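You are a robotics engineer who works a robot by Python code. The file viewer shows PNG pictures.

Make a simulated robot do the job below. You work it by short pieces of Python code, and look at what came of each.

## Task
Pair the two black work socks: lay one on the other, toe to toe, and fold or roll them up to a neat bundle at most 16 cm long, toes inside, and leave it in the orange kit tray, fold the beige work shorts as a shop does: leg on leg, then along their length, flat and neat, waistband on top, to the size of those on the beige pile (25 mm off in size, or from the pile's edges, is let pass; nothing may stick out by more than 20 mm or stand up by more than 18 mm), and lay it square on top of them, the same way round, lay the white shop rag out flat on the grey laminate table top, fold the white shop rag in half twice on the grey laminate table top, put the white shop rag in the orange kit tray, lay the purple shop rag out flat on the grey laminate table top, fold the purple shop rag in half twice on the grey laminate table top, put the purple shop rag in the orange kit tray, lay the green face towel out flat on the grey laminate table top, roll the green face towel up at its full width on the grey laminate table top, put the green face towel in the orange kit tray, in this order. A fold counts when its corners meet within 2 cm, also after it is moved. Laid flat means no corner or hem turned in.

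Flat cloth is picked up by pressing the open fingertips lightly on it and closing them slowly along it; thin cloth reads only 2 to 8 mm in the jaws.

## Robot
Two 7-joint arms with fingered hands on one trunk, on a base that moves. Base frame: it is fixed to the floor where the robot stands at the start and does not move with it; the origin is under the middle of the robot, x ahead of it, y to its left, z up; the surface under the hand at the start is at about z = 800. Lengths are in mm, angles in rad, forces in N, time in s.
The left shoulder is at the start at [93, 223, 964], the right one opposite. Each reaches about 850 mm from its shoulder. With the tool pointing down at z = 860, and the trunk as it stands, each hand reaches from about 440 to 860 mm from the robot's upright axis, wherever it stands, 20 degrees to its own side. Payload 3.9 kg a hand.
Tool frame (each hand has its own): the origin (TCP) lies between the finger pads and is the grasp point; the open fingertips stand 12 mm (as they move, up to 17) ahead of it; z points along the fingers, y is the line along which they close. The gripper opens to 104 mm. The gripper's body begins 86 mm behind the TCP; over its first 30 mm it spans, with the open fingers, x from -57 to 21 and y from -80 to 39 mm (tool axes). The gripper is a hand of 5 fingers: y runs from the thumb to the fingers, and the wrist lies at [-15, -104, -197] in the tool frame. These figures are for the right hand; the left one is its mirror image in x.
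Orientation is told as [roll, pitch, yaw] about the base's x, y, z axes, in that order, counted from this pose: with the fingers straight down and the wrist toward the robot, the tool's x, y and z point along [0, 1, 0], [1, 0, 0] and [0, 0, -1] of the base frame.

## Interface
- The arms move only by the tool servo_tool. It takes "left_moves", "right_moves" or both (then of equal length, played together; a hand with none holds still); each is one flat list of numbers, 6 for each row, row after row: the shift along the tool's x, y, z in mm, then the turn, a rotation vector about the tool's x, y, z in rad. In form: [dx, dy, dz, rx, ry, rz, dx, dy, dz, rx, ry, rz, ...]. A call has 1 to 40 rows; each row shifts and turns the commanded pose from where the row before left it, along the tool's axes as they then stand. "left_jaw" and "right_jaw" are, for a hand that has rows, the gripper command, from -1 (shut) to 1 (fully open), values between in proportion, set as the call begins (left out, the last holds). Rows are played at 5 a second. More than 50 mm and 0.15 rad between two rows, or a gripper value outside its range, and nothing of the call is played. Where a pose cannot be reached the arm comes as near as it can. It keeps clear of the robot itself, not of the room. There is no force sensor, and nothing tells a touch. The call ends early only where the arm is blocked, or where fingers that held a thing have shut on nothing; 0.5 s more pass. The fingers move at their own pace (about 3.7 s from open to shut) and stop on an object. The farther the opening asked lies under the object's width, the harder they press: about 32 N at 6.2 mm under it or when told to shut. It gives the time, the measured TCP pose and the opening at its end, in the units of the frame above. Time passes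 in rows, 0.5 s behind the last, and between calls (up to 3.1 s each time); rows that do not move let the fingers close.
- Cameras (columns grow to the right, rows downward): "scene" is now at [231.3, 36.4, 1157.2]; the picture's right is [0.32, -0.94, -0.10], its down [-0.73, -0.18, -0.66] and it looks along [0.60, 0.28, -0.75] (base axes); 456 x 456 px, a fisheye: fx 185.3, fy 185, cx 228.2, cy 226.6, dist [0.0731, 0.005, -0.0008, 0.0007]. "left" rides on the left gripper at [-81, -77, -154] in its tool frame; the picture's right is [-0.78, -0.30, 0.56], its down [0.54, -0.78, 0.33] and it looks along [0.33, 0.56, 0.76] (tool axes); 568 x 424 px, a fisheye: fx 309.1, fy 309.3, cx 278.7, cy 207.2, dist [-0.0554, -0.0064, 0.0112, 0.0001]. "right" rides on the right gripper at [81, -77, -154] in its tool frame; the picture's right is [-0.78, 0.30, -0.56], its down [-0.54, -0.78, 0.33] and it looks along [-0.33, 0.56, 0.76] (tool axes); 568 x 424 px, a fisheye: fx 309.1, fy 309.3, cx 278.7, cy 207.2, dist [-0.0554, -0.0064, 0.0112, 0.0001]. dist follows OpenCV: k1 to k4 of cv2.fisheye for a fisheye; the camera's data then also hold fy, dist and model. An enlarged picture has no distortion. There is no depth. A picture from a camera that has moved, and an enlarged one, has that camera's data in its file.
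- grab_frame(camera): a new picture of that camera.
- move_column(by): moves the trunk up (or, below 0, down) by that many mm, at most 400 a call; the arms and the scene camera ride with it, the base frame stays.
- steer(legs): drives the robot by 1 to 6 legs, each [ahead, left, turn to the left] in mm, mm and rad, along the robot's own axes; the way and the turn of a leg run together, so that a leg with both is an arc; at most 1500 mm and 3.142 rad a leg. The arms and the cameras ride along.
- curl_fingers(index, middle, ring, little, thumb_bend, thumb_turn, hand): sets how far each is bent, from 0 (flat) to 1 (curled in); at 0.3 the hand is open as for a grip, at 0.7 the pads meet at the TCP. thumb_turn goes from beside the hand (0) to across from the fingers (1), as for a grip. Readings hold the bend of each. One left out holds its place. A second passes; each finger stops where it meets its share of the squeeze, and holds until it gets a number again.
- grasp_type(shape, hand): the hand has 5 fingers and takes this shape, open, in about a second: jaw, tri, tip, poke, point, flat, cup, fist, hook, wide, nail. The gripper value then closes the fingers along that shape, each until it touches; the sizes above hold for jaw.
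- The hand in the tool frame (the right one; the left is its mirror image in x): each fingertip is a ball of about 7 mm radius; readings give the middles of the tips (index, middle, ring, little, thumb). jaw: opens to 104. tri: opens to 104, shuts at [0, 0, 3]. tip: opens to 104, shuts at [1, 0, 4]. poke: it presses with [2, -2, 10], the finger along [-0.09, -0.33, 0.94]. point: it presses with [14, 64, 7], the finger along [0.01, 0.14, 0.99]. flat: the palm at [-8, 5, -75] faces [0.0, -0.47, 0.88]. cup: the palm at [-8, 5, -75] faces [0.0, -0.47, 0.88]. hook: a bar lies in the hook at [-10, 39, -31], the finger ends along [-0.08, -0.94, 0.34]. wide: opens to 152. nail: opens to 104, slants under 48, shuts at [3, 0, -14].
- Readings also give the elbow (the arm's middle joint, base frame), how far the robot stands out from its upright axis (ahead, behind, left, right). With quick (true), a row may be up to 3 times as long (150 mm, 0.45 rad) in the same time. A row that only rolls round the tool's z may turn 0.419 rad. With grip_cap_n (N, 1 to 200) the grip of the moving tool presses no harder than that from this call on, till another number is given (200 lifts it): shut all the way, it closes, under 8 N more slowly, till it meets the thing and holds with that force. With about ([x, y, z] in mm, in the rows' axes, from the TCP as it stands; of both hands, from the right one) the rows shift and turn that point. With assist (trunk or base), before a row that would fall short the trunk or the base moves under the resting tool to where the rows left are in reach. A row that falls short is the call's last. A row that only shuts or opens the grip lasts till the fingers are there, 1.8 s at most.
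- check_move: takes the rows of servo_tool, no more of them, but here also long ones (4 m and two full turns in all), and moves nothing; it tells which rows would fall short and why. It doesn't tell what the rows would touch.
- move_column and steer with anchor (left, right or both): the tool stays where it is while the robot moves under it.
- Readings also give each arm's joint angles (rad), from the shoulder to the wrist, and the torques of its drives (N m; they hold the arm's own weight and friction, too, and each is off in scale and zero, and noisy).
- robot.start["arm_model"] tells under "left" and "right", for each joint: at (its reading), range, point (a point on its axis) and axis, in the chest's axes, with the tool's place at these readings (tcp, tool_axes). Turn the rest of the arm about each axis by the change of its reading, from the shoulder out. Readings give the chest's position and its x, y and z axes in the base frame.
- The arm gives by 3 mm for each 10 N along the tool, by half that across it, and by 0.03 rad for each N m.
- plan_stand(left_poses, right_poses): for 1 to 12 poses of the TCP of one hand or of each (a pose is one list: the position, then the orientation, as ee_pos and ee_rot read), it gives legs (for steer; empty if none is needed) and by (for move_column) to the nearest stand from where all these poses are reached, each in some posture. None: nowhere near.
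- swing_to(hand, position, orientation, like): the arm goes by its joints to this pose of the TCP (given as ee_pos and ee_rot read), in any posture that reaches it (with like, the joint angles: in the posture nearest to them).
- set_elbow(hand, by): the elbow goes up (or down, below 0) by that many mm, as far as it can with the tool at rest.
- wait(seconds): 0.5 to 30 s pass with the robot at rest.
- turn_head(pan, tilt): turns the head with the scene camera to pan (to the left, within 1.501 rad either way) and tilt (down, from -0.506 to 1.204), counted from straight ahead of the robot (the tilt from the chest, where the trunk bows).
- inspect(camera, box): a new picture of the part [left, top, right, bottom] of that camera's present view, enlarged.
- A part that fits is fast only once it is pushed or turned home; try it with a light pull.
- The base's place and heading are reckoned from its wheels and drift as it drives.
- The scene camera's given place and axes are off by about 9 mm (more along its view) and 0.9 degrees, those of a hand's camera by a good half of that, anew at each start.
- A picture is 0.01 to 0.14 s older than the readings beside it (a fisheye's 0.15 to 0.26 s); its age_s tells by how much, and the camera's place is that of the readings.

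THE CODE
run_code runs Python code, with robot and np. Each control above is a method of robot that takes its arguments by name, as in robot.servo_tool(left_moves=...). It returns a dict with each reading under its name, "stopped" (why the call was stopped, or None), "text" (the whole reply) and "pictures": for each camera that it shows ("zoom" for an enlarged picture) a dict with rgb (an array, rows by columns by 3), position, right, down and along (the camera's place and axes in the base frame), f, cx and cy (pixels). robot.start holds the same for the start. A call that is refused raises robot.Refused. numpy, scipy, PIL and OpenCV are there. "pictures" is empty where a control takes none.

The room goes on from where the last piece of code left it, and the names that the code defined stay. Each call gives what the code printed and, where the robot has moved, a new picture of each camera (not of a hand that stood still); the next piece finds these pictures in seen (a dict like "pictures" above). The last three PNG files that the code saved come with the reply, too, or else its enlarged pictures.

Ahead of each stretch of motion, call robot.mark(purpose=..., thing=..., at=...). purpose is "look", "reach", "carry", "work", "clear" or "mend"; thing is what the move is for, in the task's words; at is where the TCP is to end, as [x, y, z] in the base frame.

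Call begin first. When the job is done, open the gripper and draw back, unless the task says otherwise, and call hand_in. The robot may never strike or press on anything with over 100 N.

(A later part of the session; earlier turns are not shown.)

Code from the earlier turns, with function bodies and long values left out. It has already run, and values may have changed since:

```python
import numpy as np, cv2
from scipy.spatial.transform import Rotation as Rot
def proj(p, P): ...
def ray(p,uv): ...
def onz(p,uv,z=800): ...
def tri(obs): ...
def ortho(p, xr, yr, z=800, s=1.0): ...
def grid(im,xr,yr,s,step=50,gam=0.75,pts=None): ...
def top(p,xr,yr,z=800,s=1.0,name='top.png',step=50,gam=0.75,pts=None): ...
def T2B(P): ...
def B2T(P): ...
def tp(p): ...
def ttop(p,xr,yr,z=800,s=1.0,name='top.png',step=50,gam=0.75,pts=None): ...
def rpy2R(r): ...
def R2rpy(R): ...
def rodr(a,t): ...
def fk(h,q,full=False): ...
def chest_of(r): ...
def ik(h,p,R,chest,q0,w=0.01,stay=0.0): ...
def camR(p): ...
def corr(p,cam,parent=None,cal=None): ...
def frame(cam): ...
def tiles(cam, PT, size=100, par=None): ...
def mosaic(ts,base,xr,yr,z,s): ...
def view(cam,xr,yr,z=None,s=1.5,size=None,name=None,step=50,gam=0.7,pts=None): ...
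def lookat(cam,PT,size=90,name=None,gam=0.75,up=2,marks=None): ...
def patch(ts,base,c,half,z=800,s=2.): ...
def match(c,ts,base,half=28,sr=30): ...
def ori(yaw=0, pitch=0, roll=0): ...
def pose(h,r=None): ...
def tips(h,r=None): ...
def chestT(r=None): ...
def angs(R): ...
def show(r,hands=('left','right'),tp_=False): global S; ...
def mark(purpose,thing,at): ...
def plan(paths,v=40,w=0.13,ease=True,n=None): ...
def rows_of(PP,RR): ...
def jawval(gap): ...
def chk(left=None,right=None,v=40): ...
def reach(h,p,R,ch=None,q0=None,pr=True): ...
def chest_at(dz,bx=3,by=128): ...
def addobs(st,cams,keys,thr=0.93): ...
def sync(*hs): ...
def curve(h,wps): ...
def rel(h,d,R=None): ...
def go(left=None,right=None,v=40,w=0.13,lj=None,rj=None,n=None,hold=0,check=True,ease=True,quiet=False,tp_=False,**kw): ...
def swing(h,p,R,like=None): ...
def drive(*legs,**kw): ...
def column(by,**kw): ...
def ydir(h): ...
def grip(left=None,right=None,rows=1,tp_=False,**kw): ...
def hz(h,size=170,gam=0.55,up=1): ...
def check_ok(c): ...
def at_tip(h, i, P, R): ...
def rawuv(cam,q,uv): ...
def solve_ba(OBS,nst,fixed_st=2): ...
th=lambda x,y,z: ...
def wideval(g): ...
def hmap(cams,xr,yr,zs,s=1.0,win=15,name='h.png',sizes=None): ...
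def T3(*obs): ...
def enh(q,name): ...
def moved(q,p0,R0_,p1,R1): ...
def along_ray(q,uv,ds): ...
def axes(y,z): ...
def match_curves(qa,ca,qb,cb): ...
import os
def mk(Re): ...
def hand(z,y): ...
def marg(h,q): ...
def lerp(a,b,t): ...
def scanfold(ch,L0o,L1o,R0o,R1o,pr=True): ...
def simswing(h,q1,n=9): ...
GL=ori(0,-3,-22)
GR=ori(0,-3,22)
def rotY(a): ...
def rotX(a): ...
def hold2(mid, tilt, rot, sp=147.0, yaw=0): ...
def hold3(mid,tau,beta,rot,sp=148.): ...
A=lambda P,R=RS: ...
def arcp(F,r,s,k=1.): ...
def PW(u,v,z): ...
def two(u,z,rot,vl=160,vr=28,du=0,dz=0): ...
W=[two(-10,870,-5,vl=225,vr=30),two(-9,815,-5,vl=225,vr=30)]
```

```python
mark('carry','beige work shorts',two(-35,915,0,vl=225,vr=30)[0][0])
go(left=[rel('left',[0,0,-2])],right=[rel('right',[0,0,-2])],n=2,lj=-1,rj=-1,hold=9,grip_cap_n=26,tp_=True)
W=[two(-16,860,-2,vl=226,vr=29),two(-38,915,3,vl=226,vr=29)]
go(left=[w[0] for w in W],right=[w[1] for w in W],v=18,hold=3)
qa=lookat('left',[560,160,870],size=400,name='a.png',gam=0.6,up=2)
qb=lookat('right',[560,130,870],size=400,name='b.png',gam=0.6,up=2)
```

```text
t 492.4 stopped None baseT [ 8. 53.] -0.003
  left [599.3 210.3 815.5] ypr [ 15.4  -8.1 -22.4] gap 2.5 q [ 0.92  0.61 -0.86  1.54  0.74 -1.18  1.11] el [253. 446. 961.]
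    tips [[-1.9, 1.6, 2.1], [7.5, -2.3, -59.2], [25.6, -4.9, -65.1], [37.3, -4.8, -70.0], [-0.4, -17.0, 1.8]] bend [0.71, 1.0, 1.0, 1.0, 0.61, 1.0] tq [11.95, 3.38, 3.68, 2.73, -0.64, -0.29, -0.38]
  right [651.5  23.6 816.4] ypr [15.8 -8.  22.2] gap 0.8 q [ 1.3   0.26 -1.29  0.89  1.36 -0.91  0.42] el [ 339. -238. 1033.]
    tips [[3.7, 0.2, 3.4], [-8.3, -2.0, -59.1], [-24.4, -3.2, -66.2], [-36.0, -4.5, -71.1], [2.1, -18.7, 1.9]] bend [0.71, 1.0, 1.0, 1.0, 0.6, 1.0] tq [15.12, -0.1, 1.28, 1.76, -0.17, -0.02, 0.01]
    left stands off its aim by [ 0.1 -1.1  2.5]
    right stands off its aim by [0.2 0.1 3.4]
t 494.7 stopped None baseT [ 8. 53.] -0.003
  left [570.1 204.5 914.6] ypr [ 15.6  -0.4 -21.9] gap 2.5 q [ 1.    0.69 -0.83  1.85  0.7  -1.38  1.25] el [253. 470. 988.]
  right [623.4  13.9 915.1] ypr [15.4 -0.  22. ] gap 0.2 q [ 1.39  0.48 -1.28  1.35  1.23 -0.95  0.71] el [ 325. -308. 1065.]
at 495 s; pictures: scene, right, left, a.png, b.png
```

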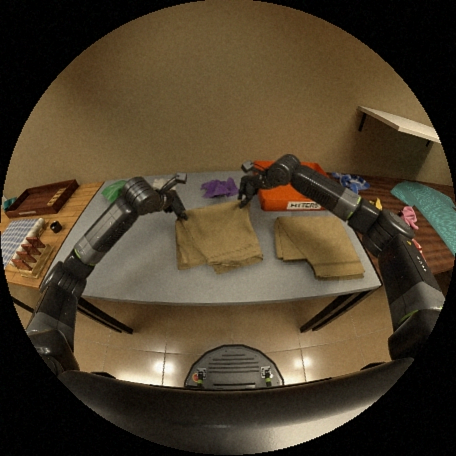

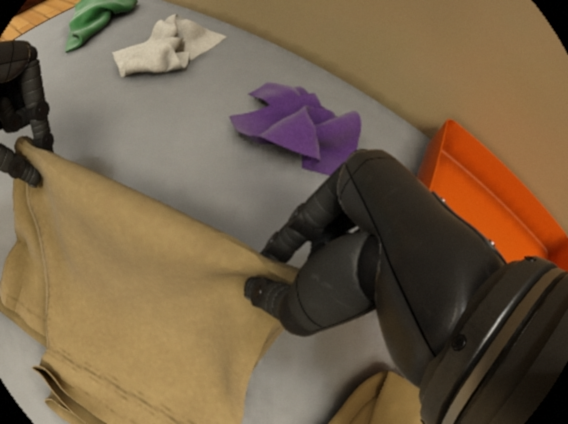

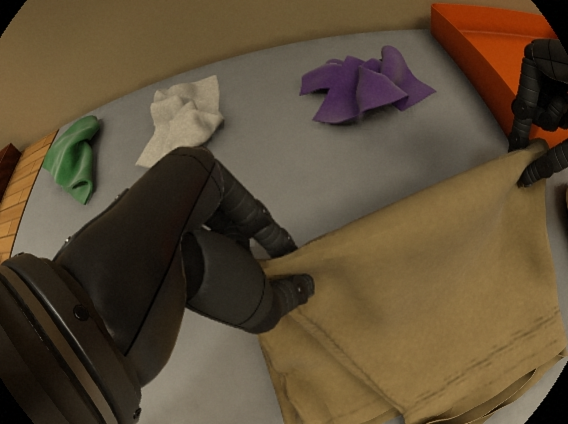

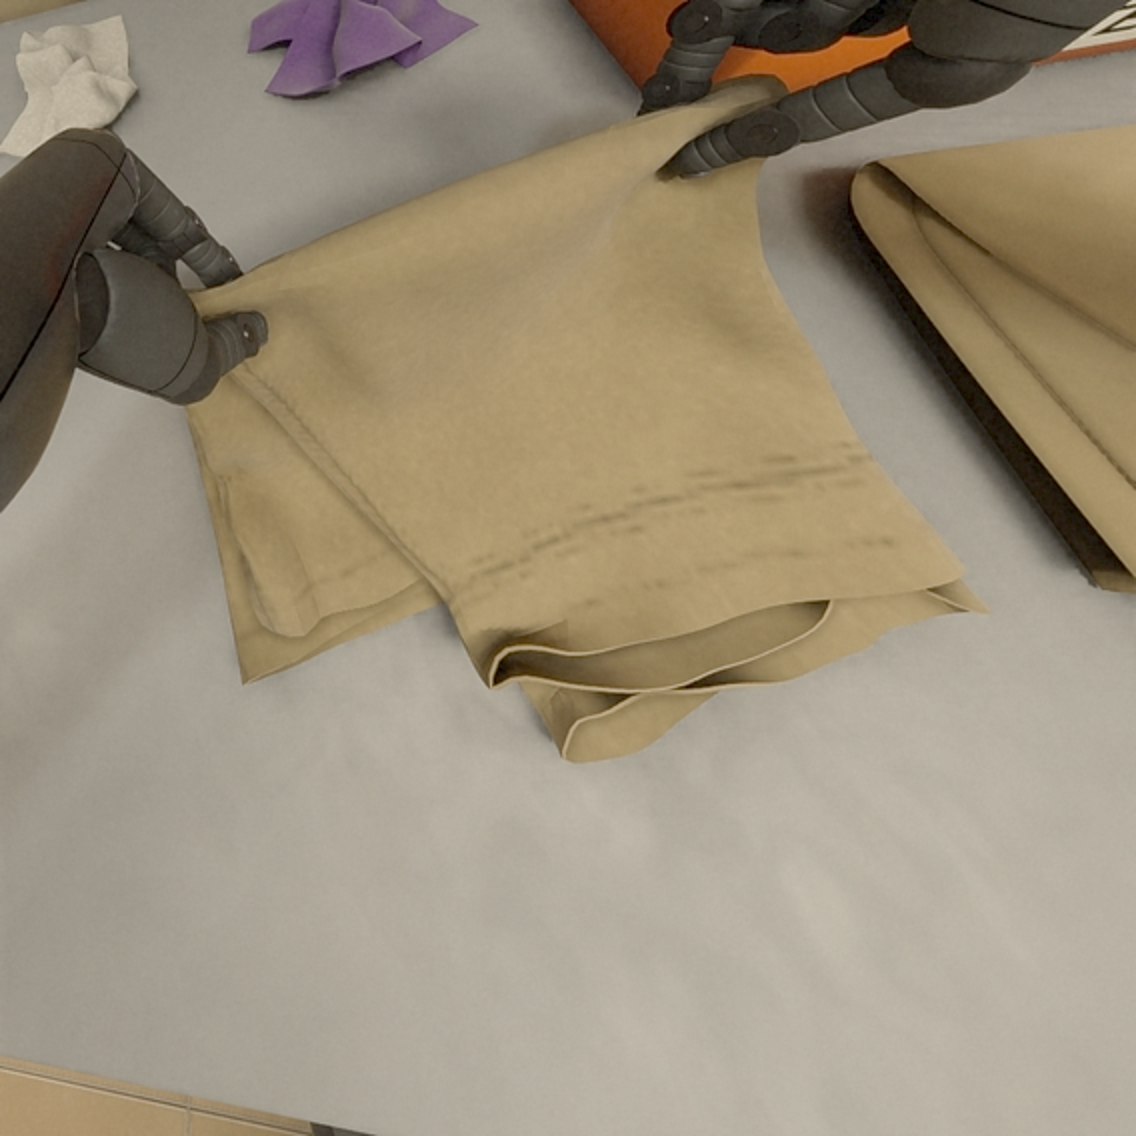

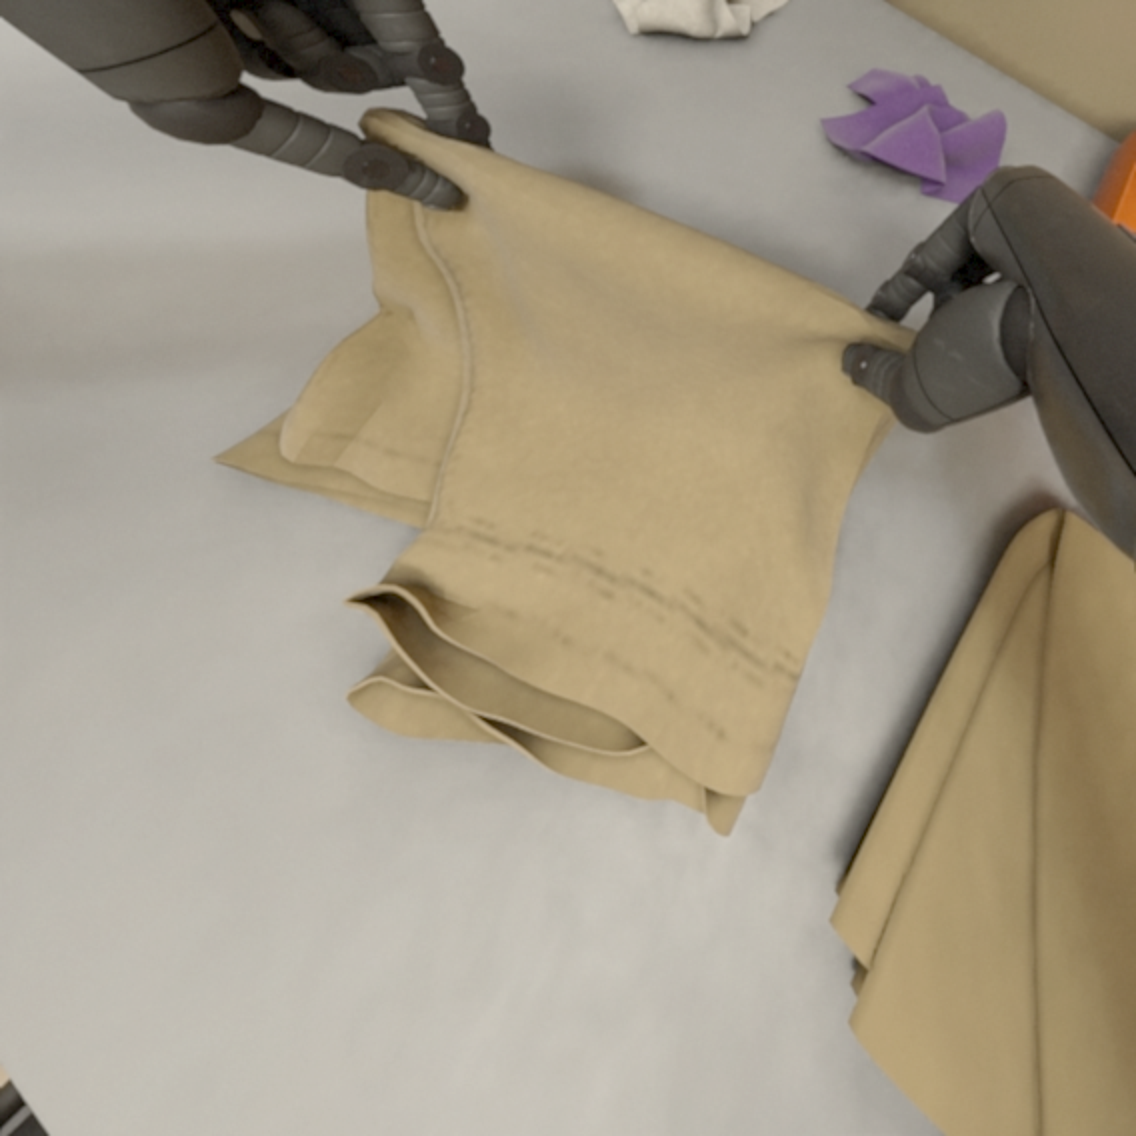

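```python
def two2(mid,yaw,rot,sp=197.,tilt=0):
    M=Rot.from_euler('z',yaw,degrees=True).as_matrix()@rotX(tilt); d=M@np.array([0,sp/2,0.]); mid=np.array(mid,float)
    return (mid+d,M@rotY(rot)@GL),(mid-d,M@rotY(rot)@GR)
W=[two2(PW(-85,127.5,990),15.5,12),two2(PW(-110,127.5,1050),14,20),two2([528,75,1092],0,25)]
print([ (w[0][0]+w[1][0])/2 for w in W]); print(chk(left=[w[0] for w in W],right=[w[1] for w in W])['text'][:200])
mark('carry','beige work shorts',[410,-178,1092])
go(left=[w[0] for w in W],right=[w[1] for w in W],v=24,hold=2)
qa=lookat('scene',[528,75,960],size=150,name='a.png',gam=0.7,up=2)
qb=lookat('right',[528,100,950],size=400,name='b.png',gam=0.6,up=2)
```

```text
[array([552.02,  97.15, 990.  ]), array([ 527.93,   90.47, 1050.  ]), array([ 528.,   75., 1092.])]
every row is in reach
left fingertips at the last pose, as now bent (base frame): [[439.0, 342.0, 1090.0], [406.0, 365.0, 1139.0], [398.0, 381.0, 1137.0], [394.0, 393.0, 1137.0], [423.0, 337.0, 1084.0
t 497.5 stopped None baseT [ 8. 53.] -0.003
  left [ 528.5  173.6 1091.9] ypr [ -0.2  21.8 -21.9] gap 2.5 q [ 1.2   0.75 -0.7   2.14  0.79 -1.39  1.1 ] el [ 266.  488. 1042.]
  right [ 528.5  -24.2 1091.8] ypr [ 0.3 21.8 22. ] gap 0.3 q [ 1.53  0.76 -1.14  2.11  0.79 -1.27  1.39] el [ 283. -386. 1115.]
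at 499 s; pictures: scene, right, left, a.png, b.png
```

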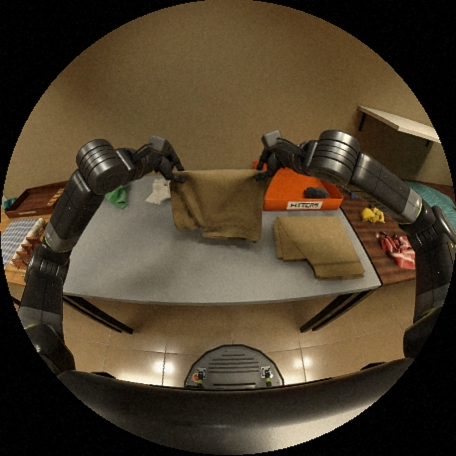

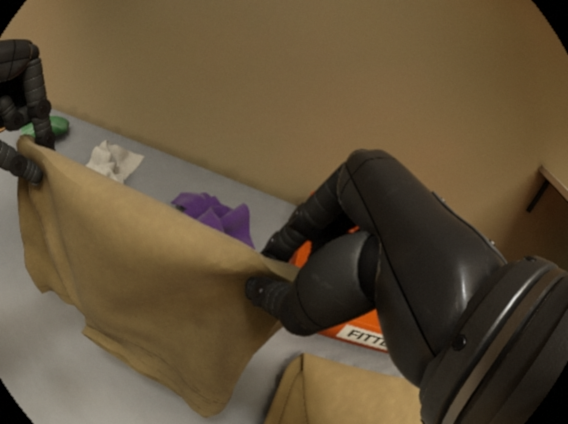

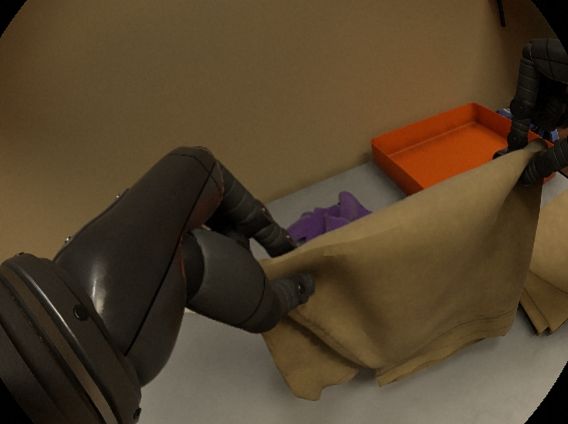

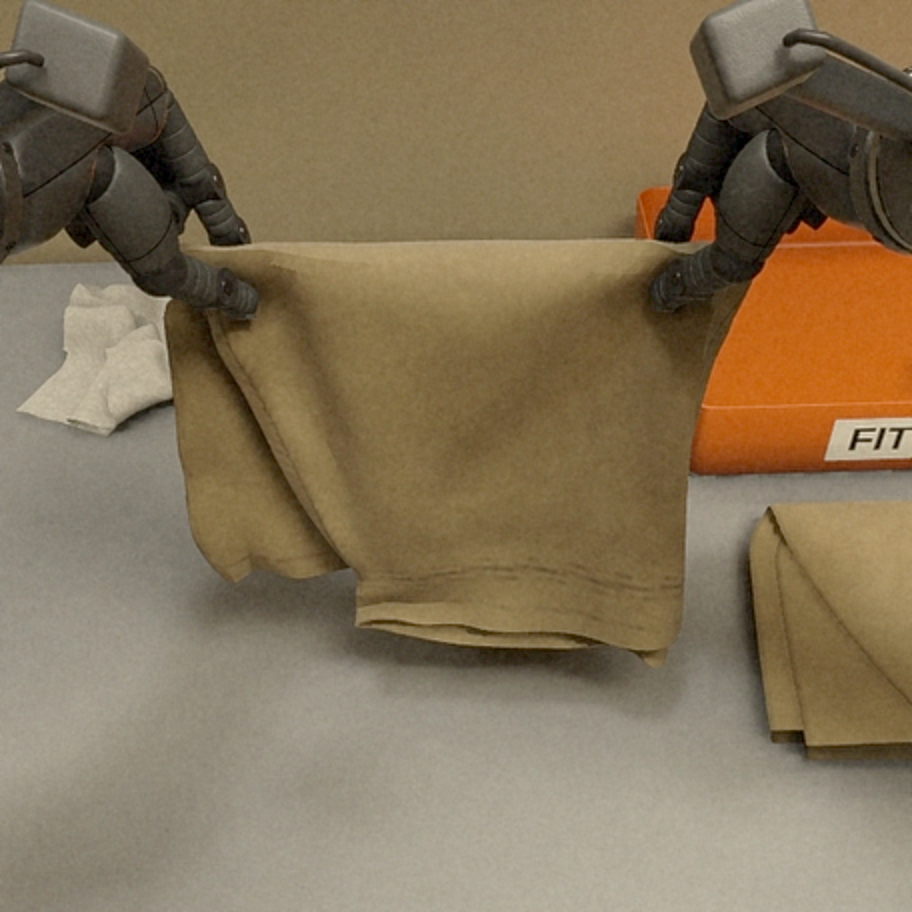

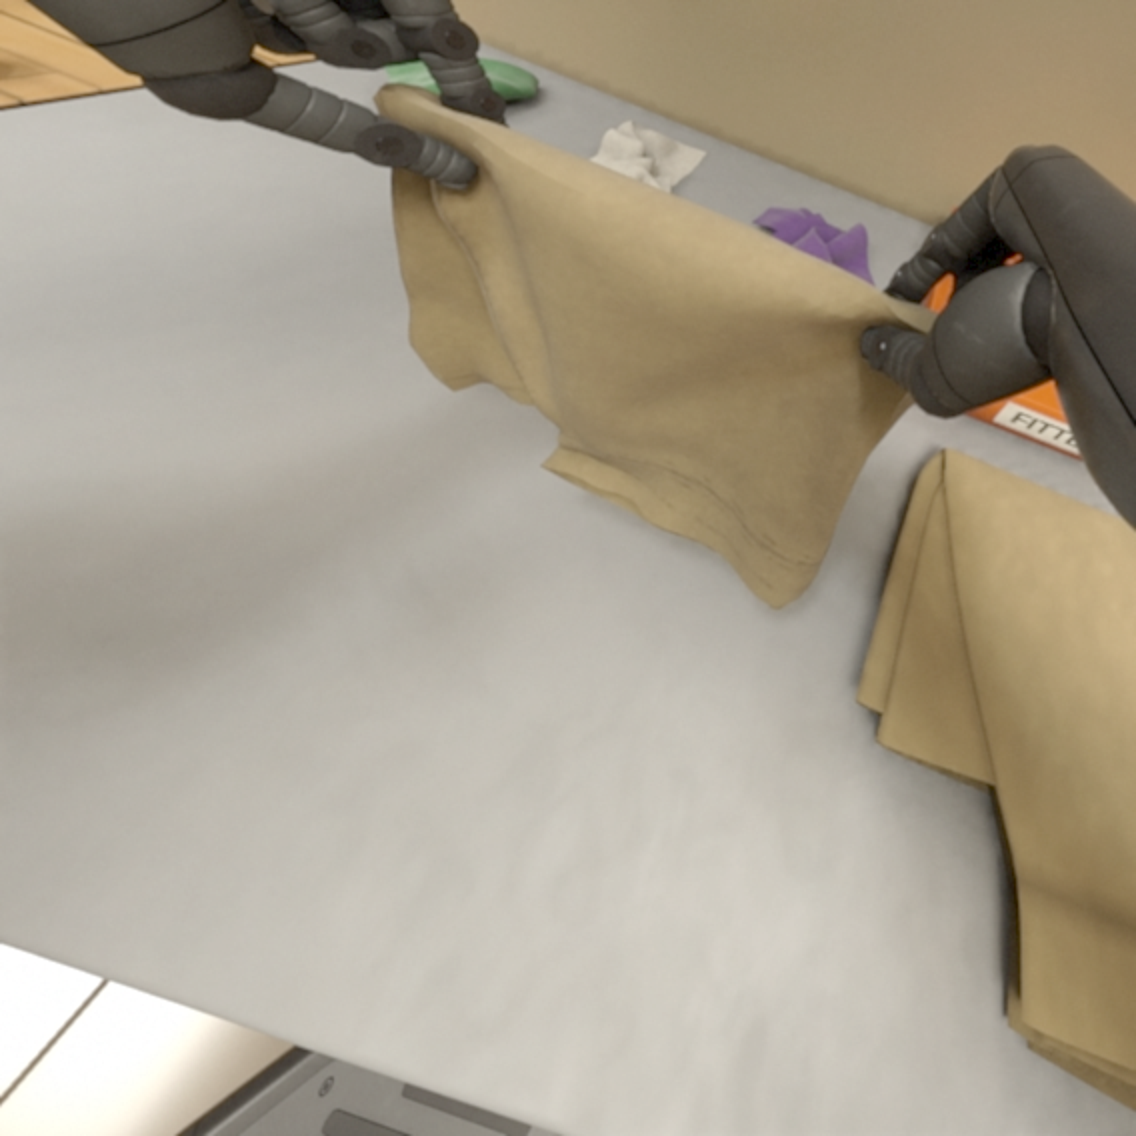

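```python
drive([-125,-351,0]); robot.wait(seconds=0.8)
view('scene',(300,700),(-480,-60),z=828,s=2.2,name='b.png',gam=0.8,step=50,size=60)
qa=lookat('scene',[400,-276,900],size=120,name='a.png',gam=0.7,up=2)
qb=lookat('right',[400,-260,880],size=330,name='c.png',gam=0.6,up=2)
qc=lookat('left',[400,-290,880],size=330,name='d.png',gam=0.6,up=2); os.remove('d.png')
```

```text
t 504.8 stopped None baseT [-127. -307.] -0.002
  left [ 398.6 -181.5 1092. ] ypr [ -0.1  21.8 -21.9] gap 2.5 q [ 1.2   0.75 -0.7   2.14  0.79 -1.39  1.1 ] el [ 136.  132. 1041.]
  right [ 398.9 -379.2 1091.7] ypr [ 0.4 21.8 22. ] gap 0.3 q [ 1.53  0.76 -1.14  2.11  0.79 -1.27  1.38] el [ 155. -742. 1115.]
at 506 s; pictures: scene, right, left, b.png, a.png, c.png
```

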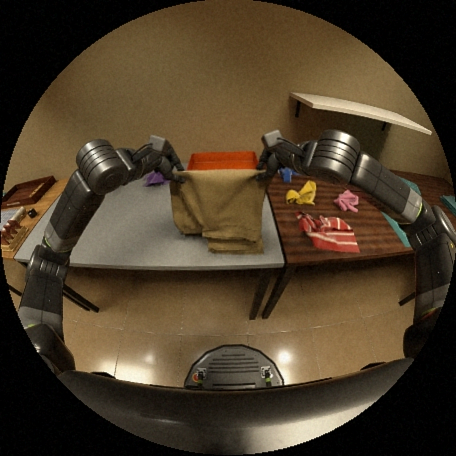

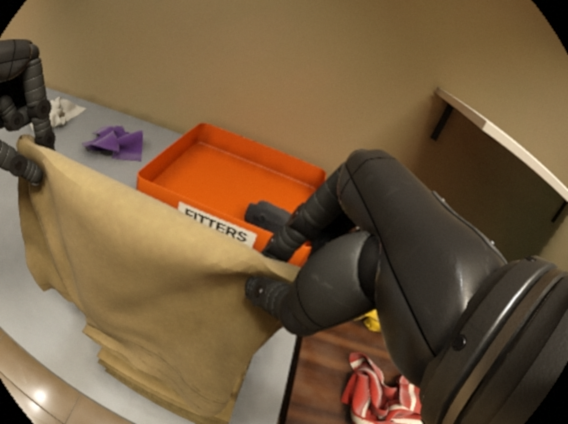

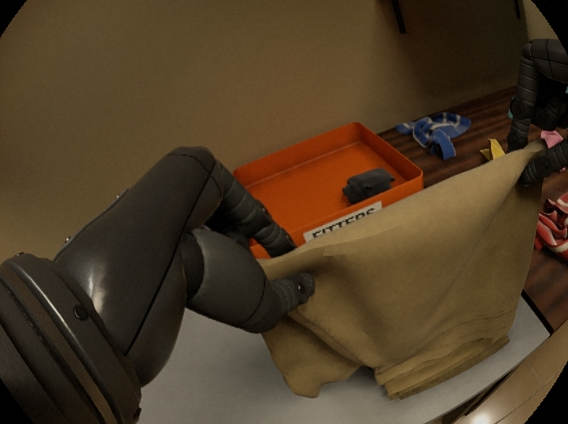

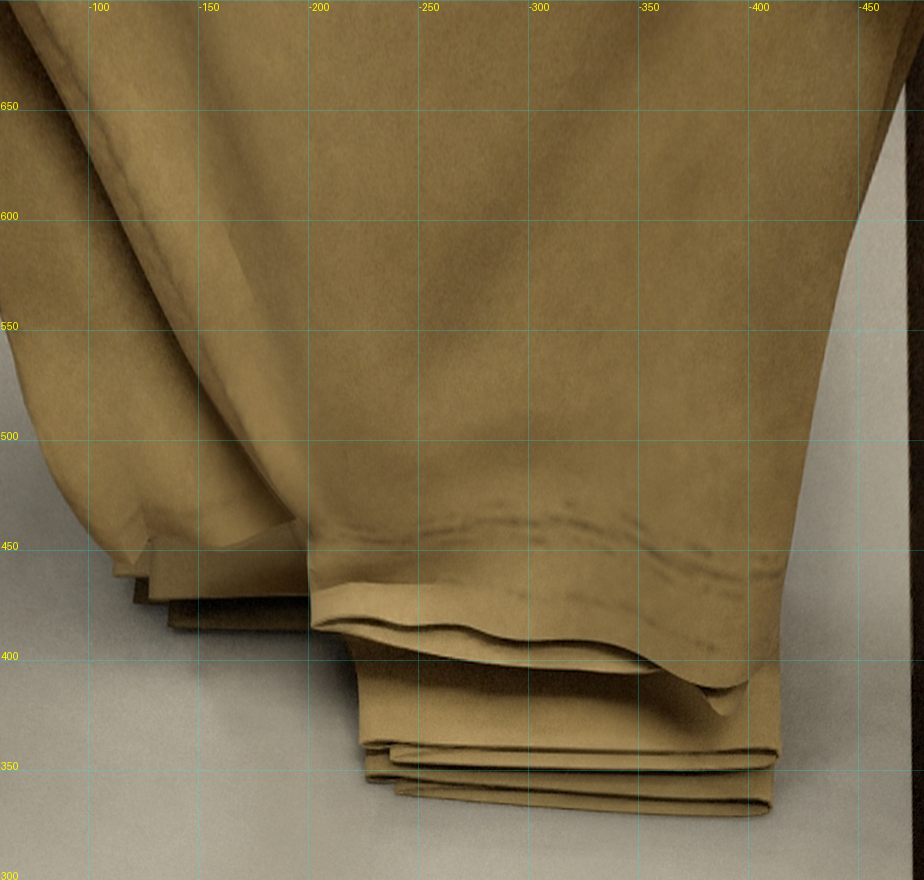

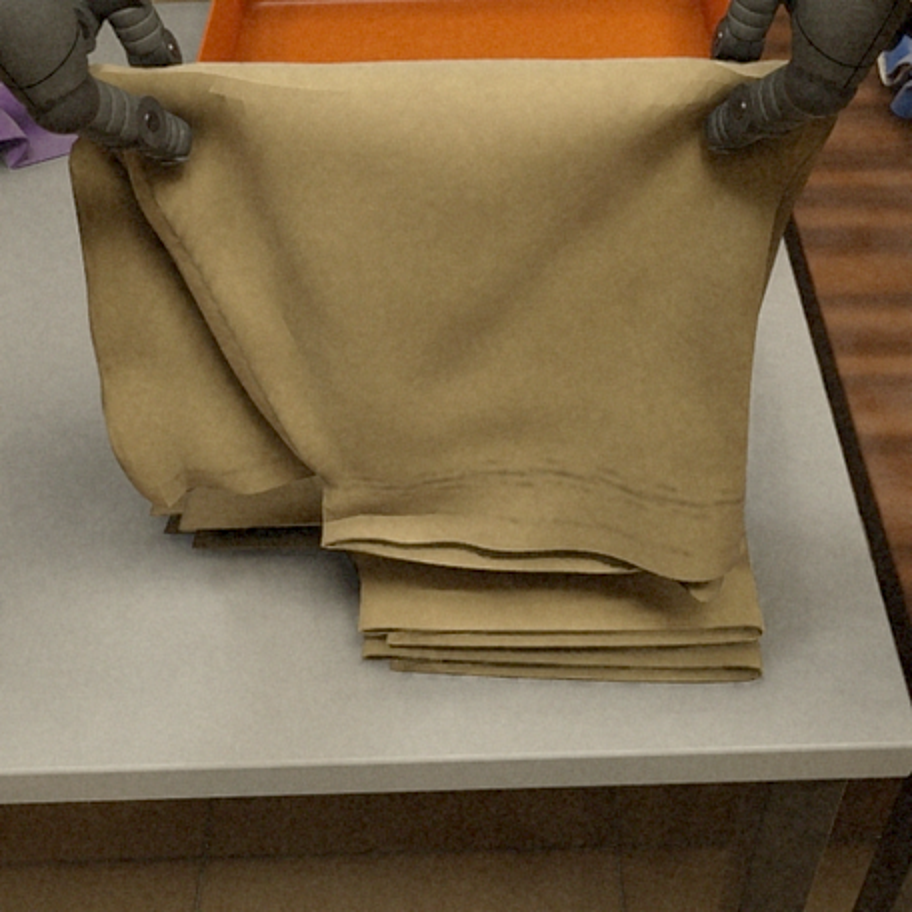

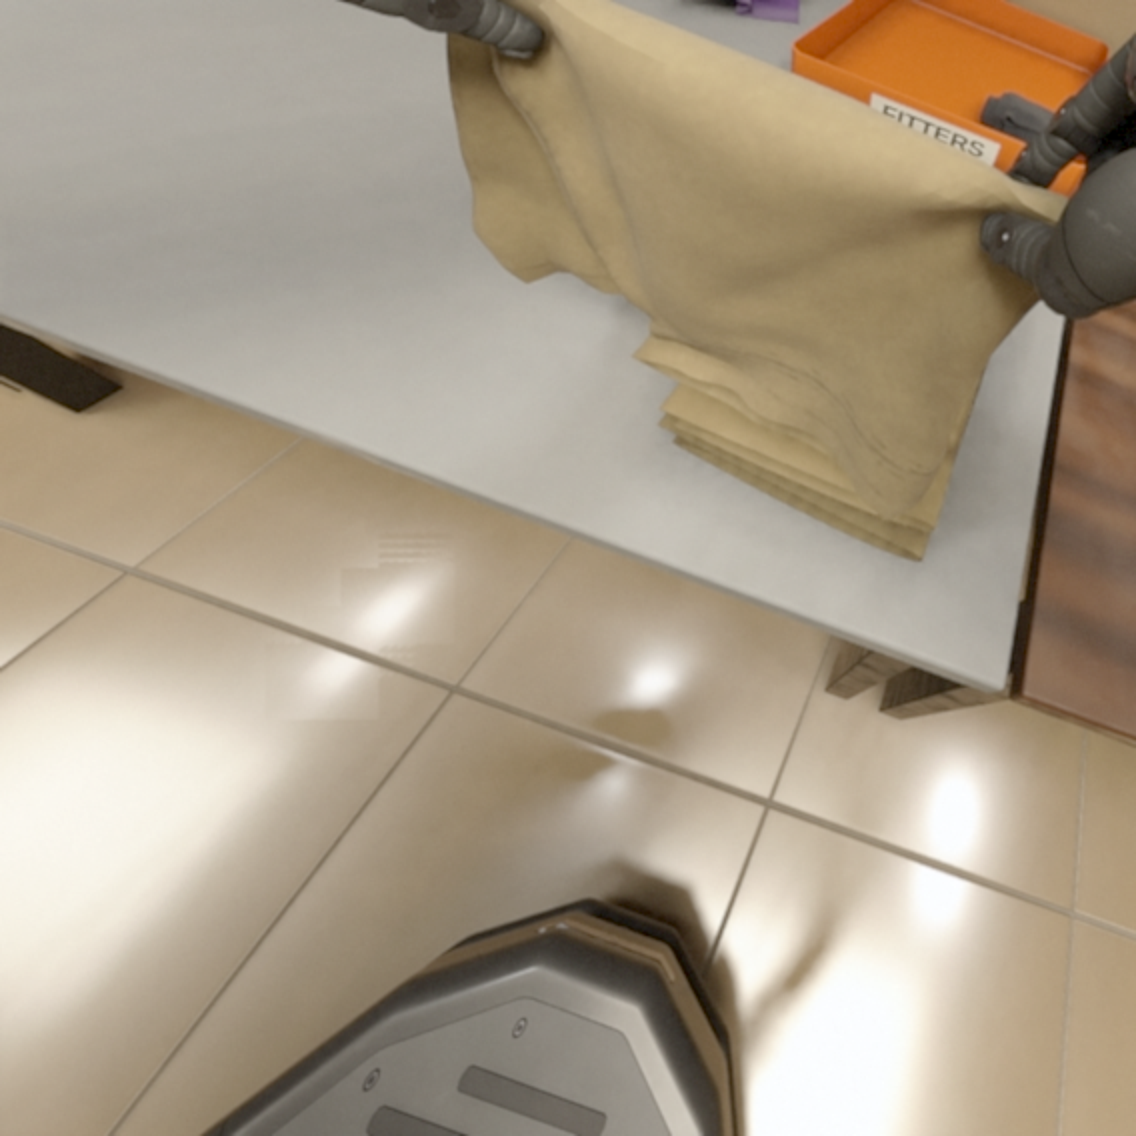

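```python
T3((qa,(361,630)),(qb,(665,406))); T3((qa,(762,630)),(qb,(934,531)))
T3((qa,(323,545)),(qb,(637,355))); T3((qa,(703,600)),(qb,(892,516))); T3((qa,(165,508)),(qb,(527,281)))
qc=lookat('left',[400,-270,860],size=200,name='a.png',gam=0.6,up=2,marks=[[362,-223,830],[360,-414,830]])
qd=lookat('right',[390,-300,850],size=150,name='b.png',gam=0.6,up=2,marks=[[362,-223,830],[360,-414,830]])
```

```text
[ 367.4 -224.2  820.6] [0.4 0.4]
[ 356.  -414.8  829.6] [1. 1.]
[ 368.3 -213.4  882.7] [0.8 0.8]
[ 347.6 -383.9  863.9] [2. 2.]
[ 374.7 -145.1  903.4] [0.2 0.2]
at 506 s; pictures: a.png, b.png
```

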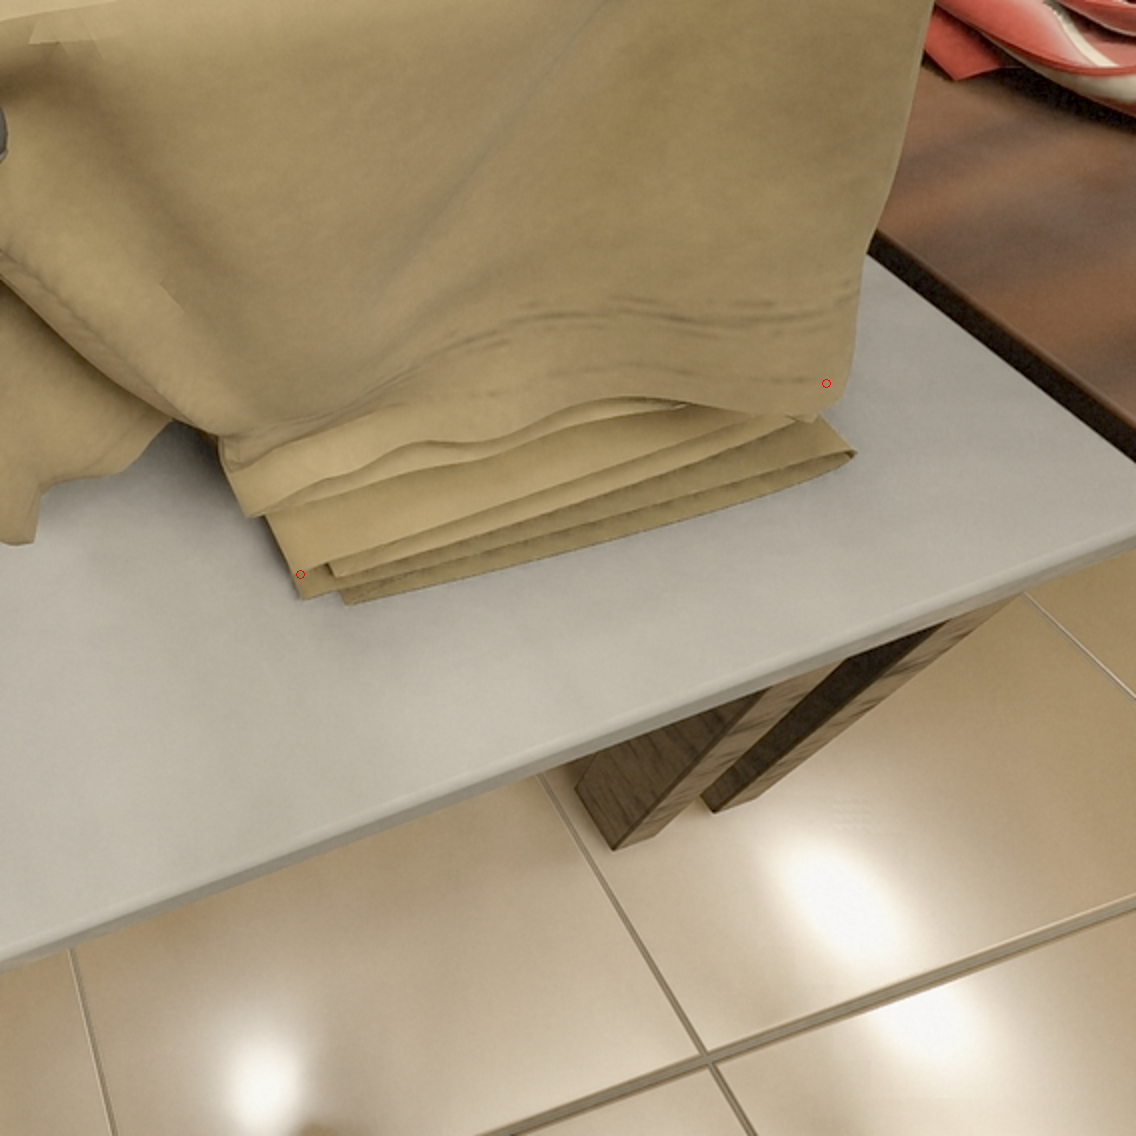

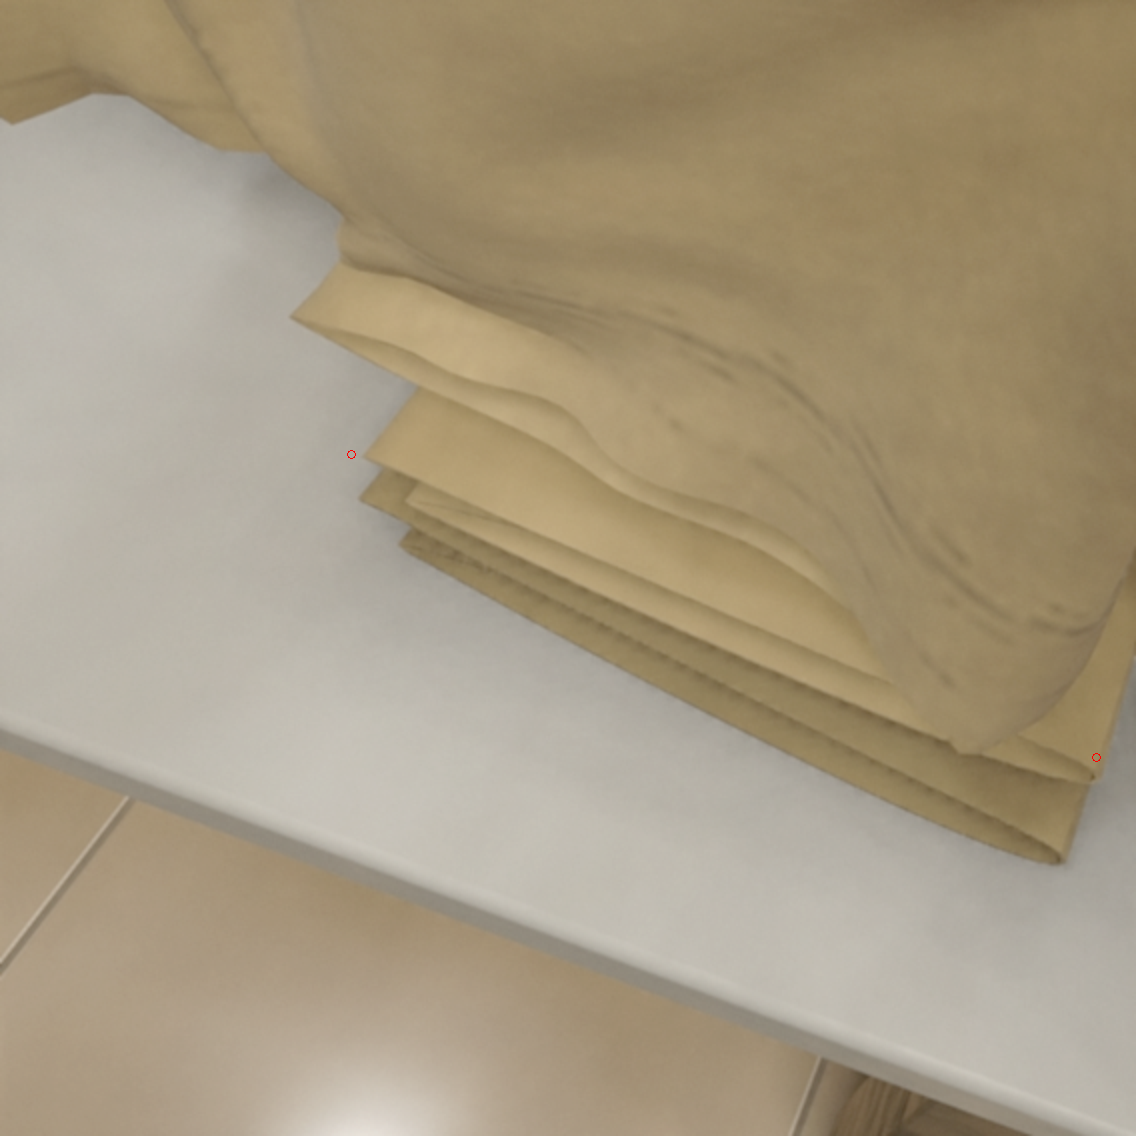

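```python
ym=-281
W=[two2([388,ym,1056],0,25),two2([410,ym,1017],0,24),two2([460,ym,975],0,20),two2([520,ym,922],0,12),two2([572,ym,882],0,3),two2([592,ym,868],0,-2)]
print(chk(left=[w[0] for w in W],right=[w[1] for w in W])['text'][:200])
mark('carry','beige work shorts',W[-1][0][0])
go(left=[w[0] for w in W],right=[w[1] for w in W],v=18,hold=3)
view('scene',(300,700),(-480,-60),z=838,s=2.2,name='b.png',gam=0.8,step=50,size=60)
qc=lookat('left',[480,-200,840],size=330,name='a.png',gam=0.6,up=2)
qd=lookat('right',[480,-330,840],size=330,name='c.png',gam=0.6,up=2)
```

```text
every row is in reach
left fingertips at the last pose, as now bent (base frame): [[621.0, 29.0, 866.0], [611.0, 60.0, 920.0], [602.0, 76.0, 919.0], [597.0, 88.0, 919.0], [604.0, 24.0, 868.0]]
right f
t 510.6 stopped None baseT [-127. -307.] -0.002
  left [ 592.5 -182.1  867.6] ypr [  0.2  -5.1 -21.9] gap 2.1 q [ 1.28  0.26 -0.87  0.75  1.02 -1.04  0.44] el [ 210.  -14. 1034.]
  right [ 592.9 -378.8  868.5] ypr [-0.1 -5.  22.2] gap 0.3 q [ 1.4   0.22 -1.25  0.71  1.26 -0.9   0.58] el [ 221. -583. 1065.]
at 514 s; pictures: scene, right, left, b.png, a.png, c.png
```

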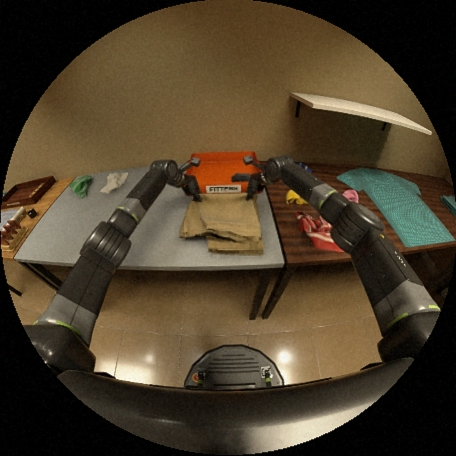

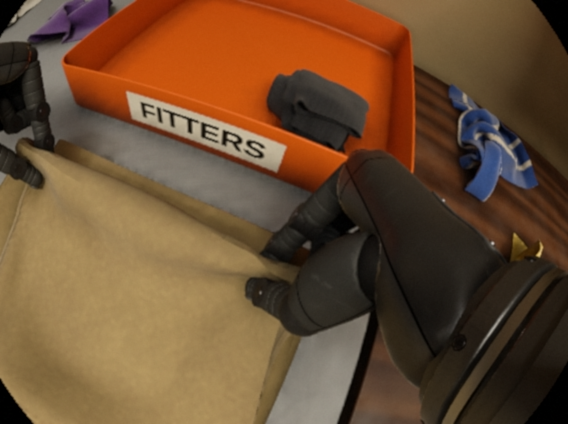

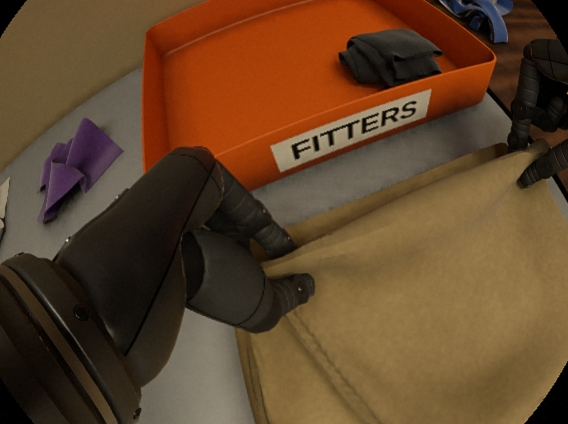

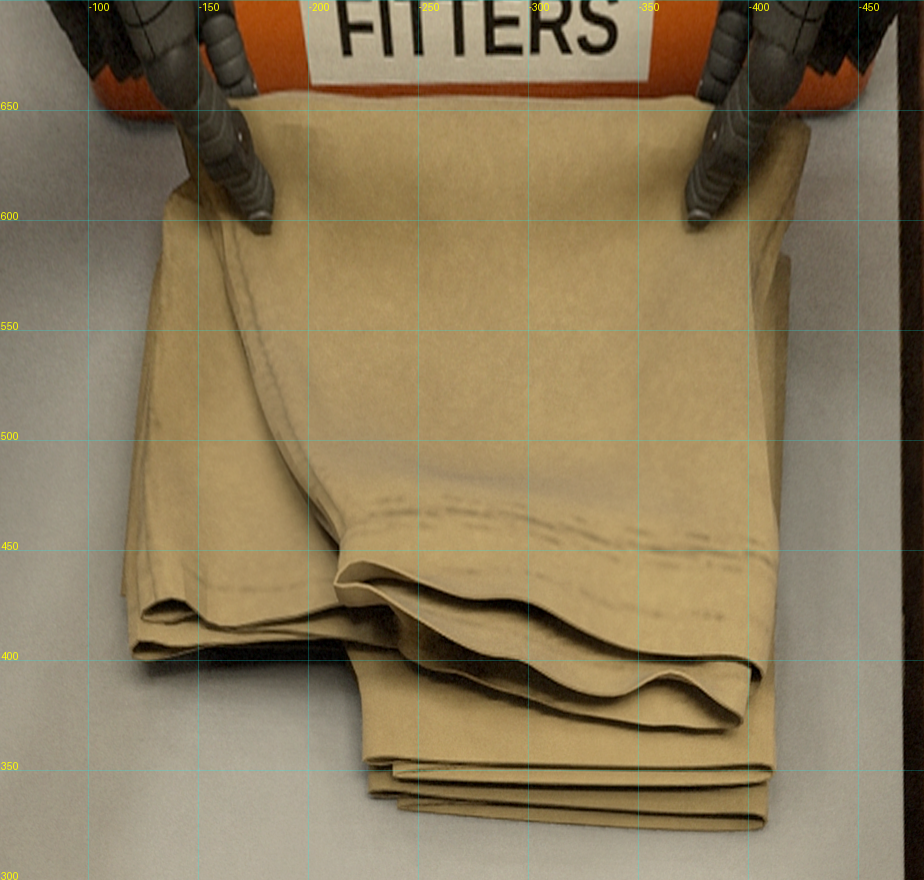

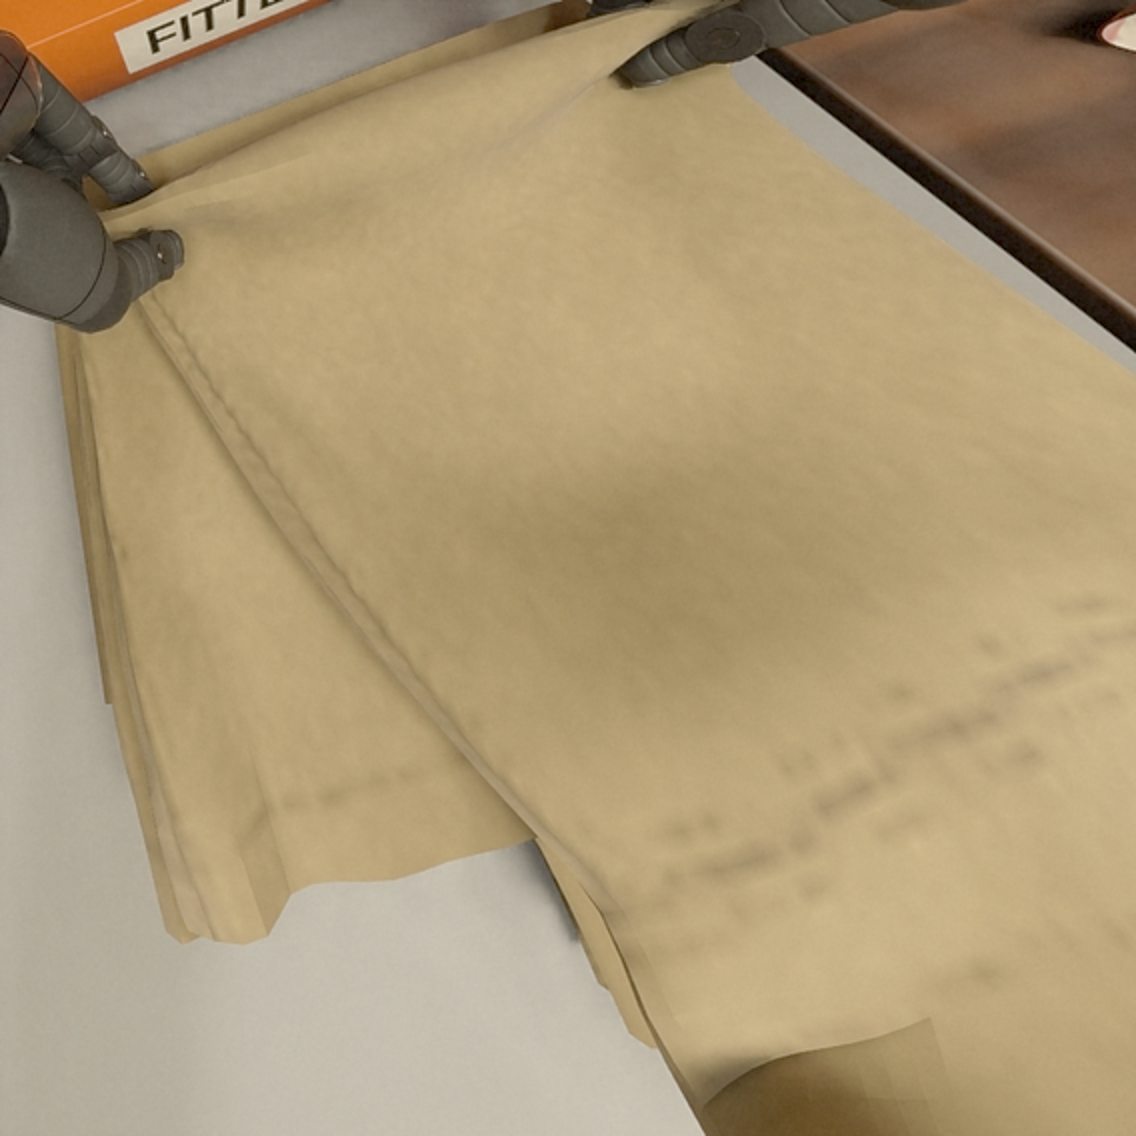

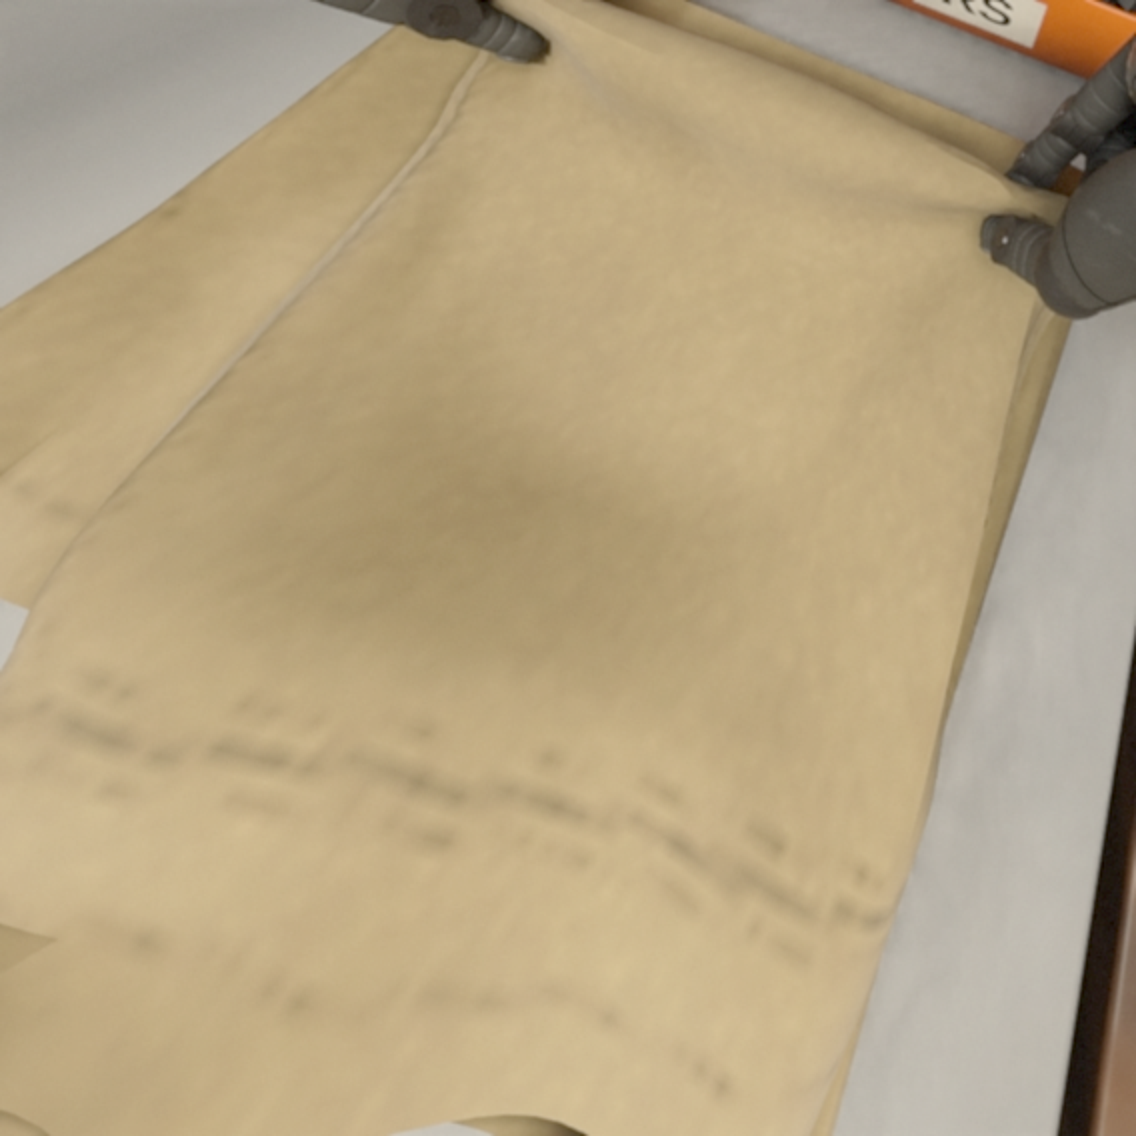

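```python
qa=lookat('scene',[400,-280,840],size=76,name='a.png',gam=0.6,up=2)
qc=lookat('left',[400,-260,840],size=200,name='b.png',gam=0.6,up=2)
```

```text
at 514 s; pictures: a.png, b.png
```

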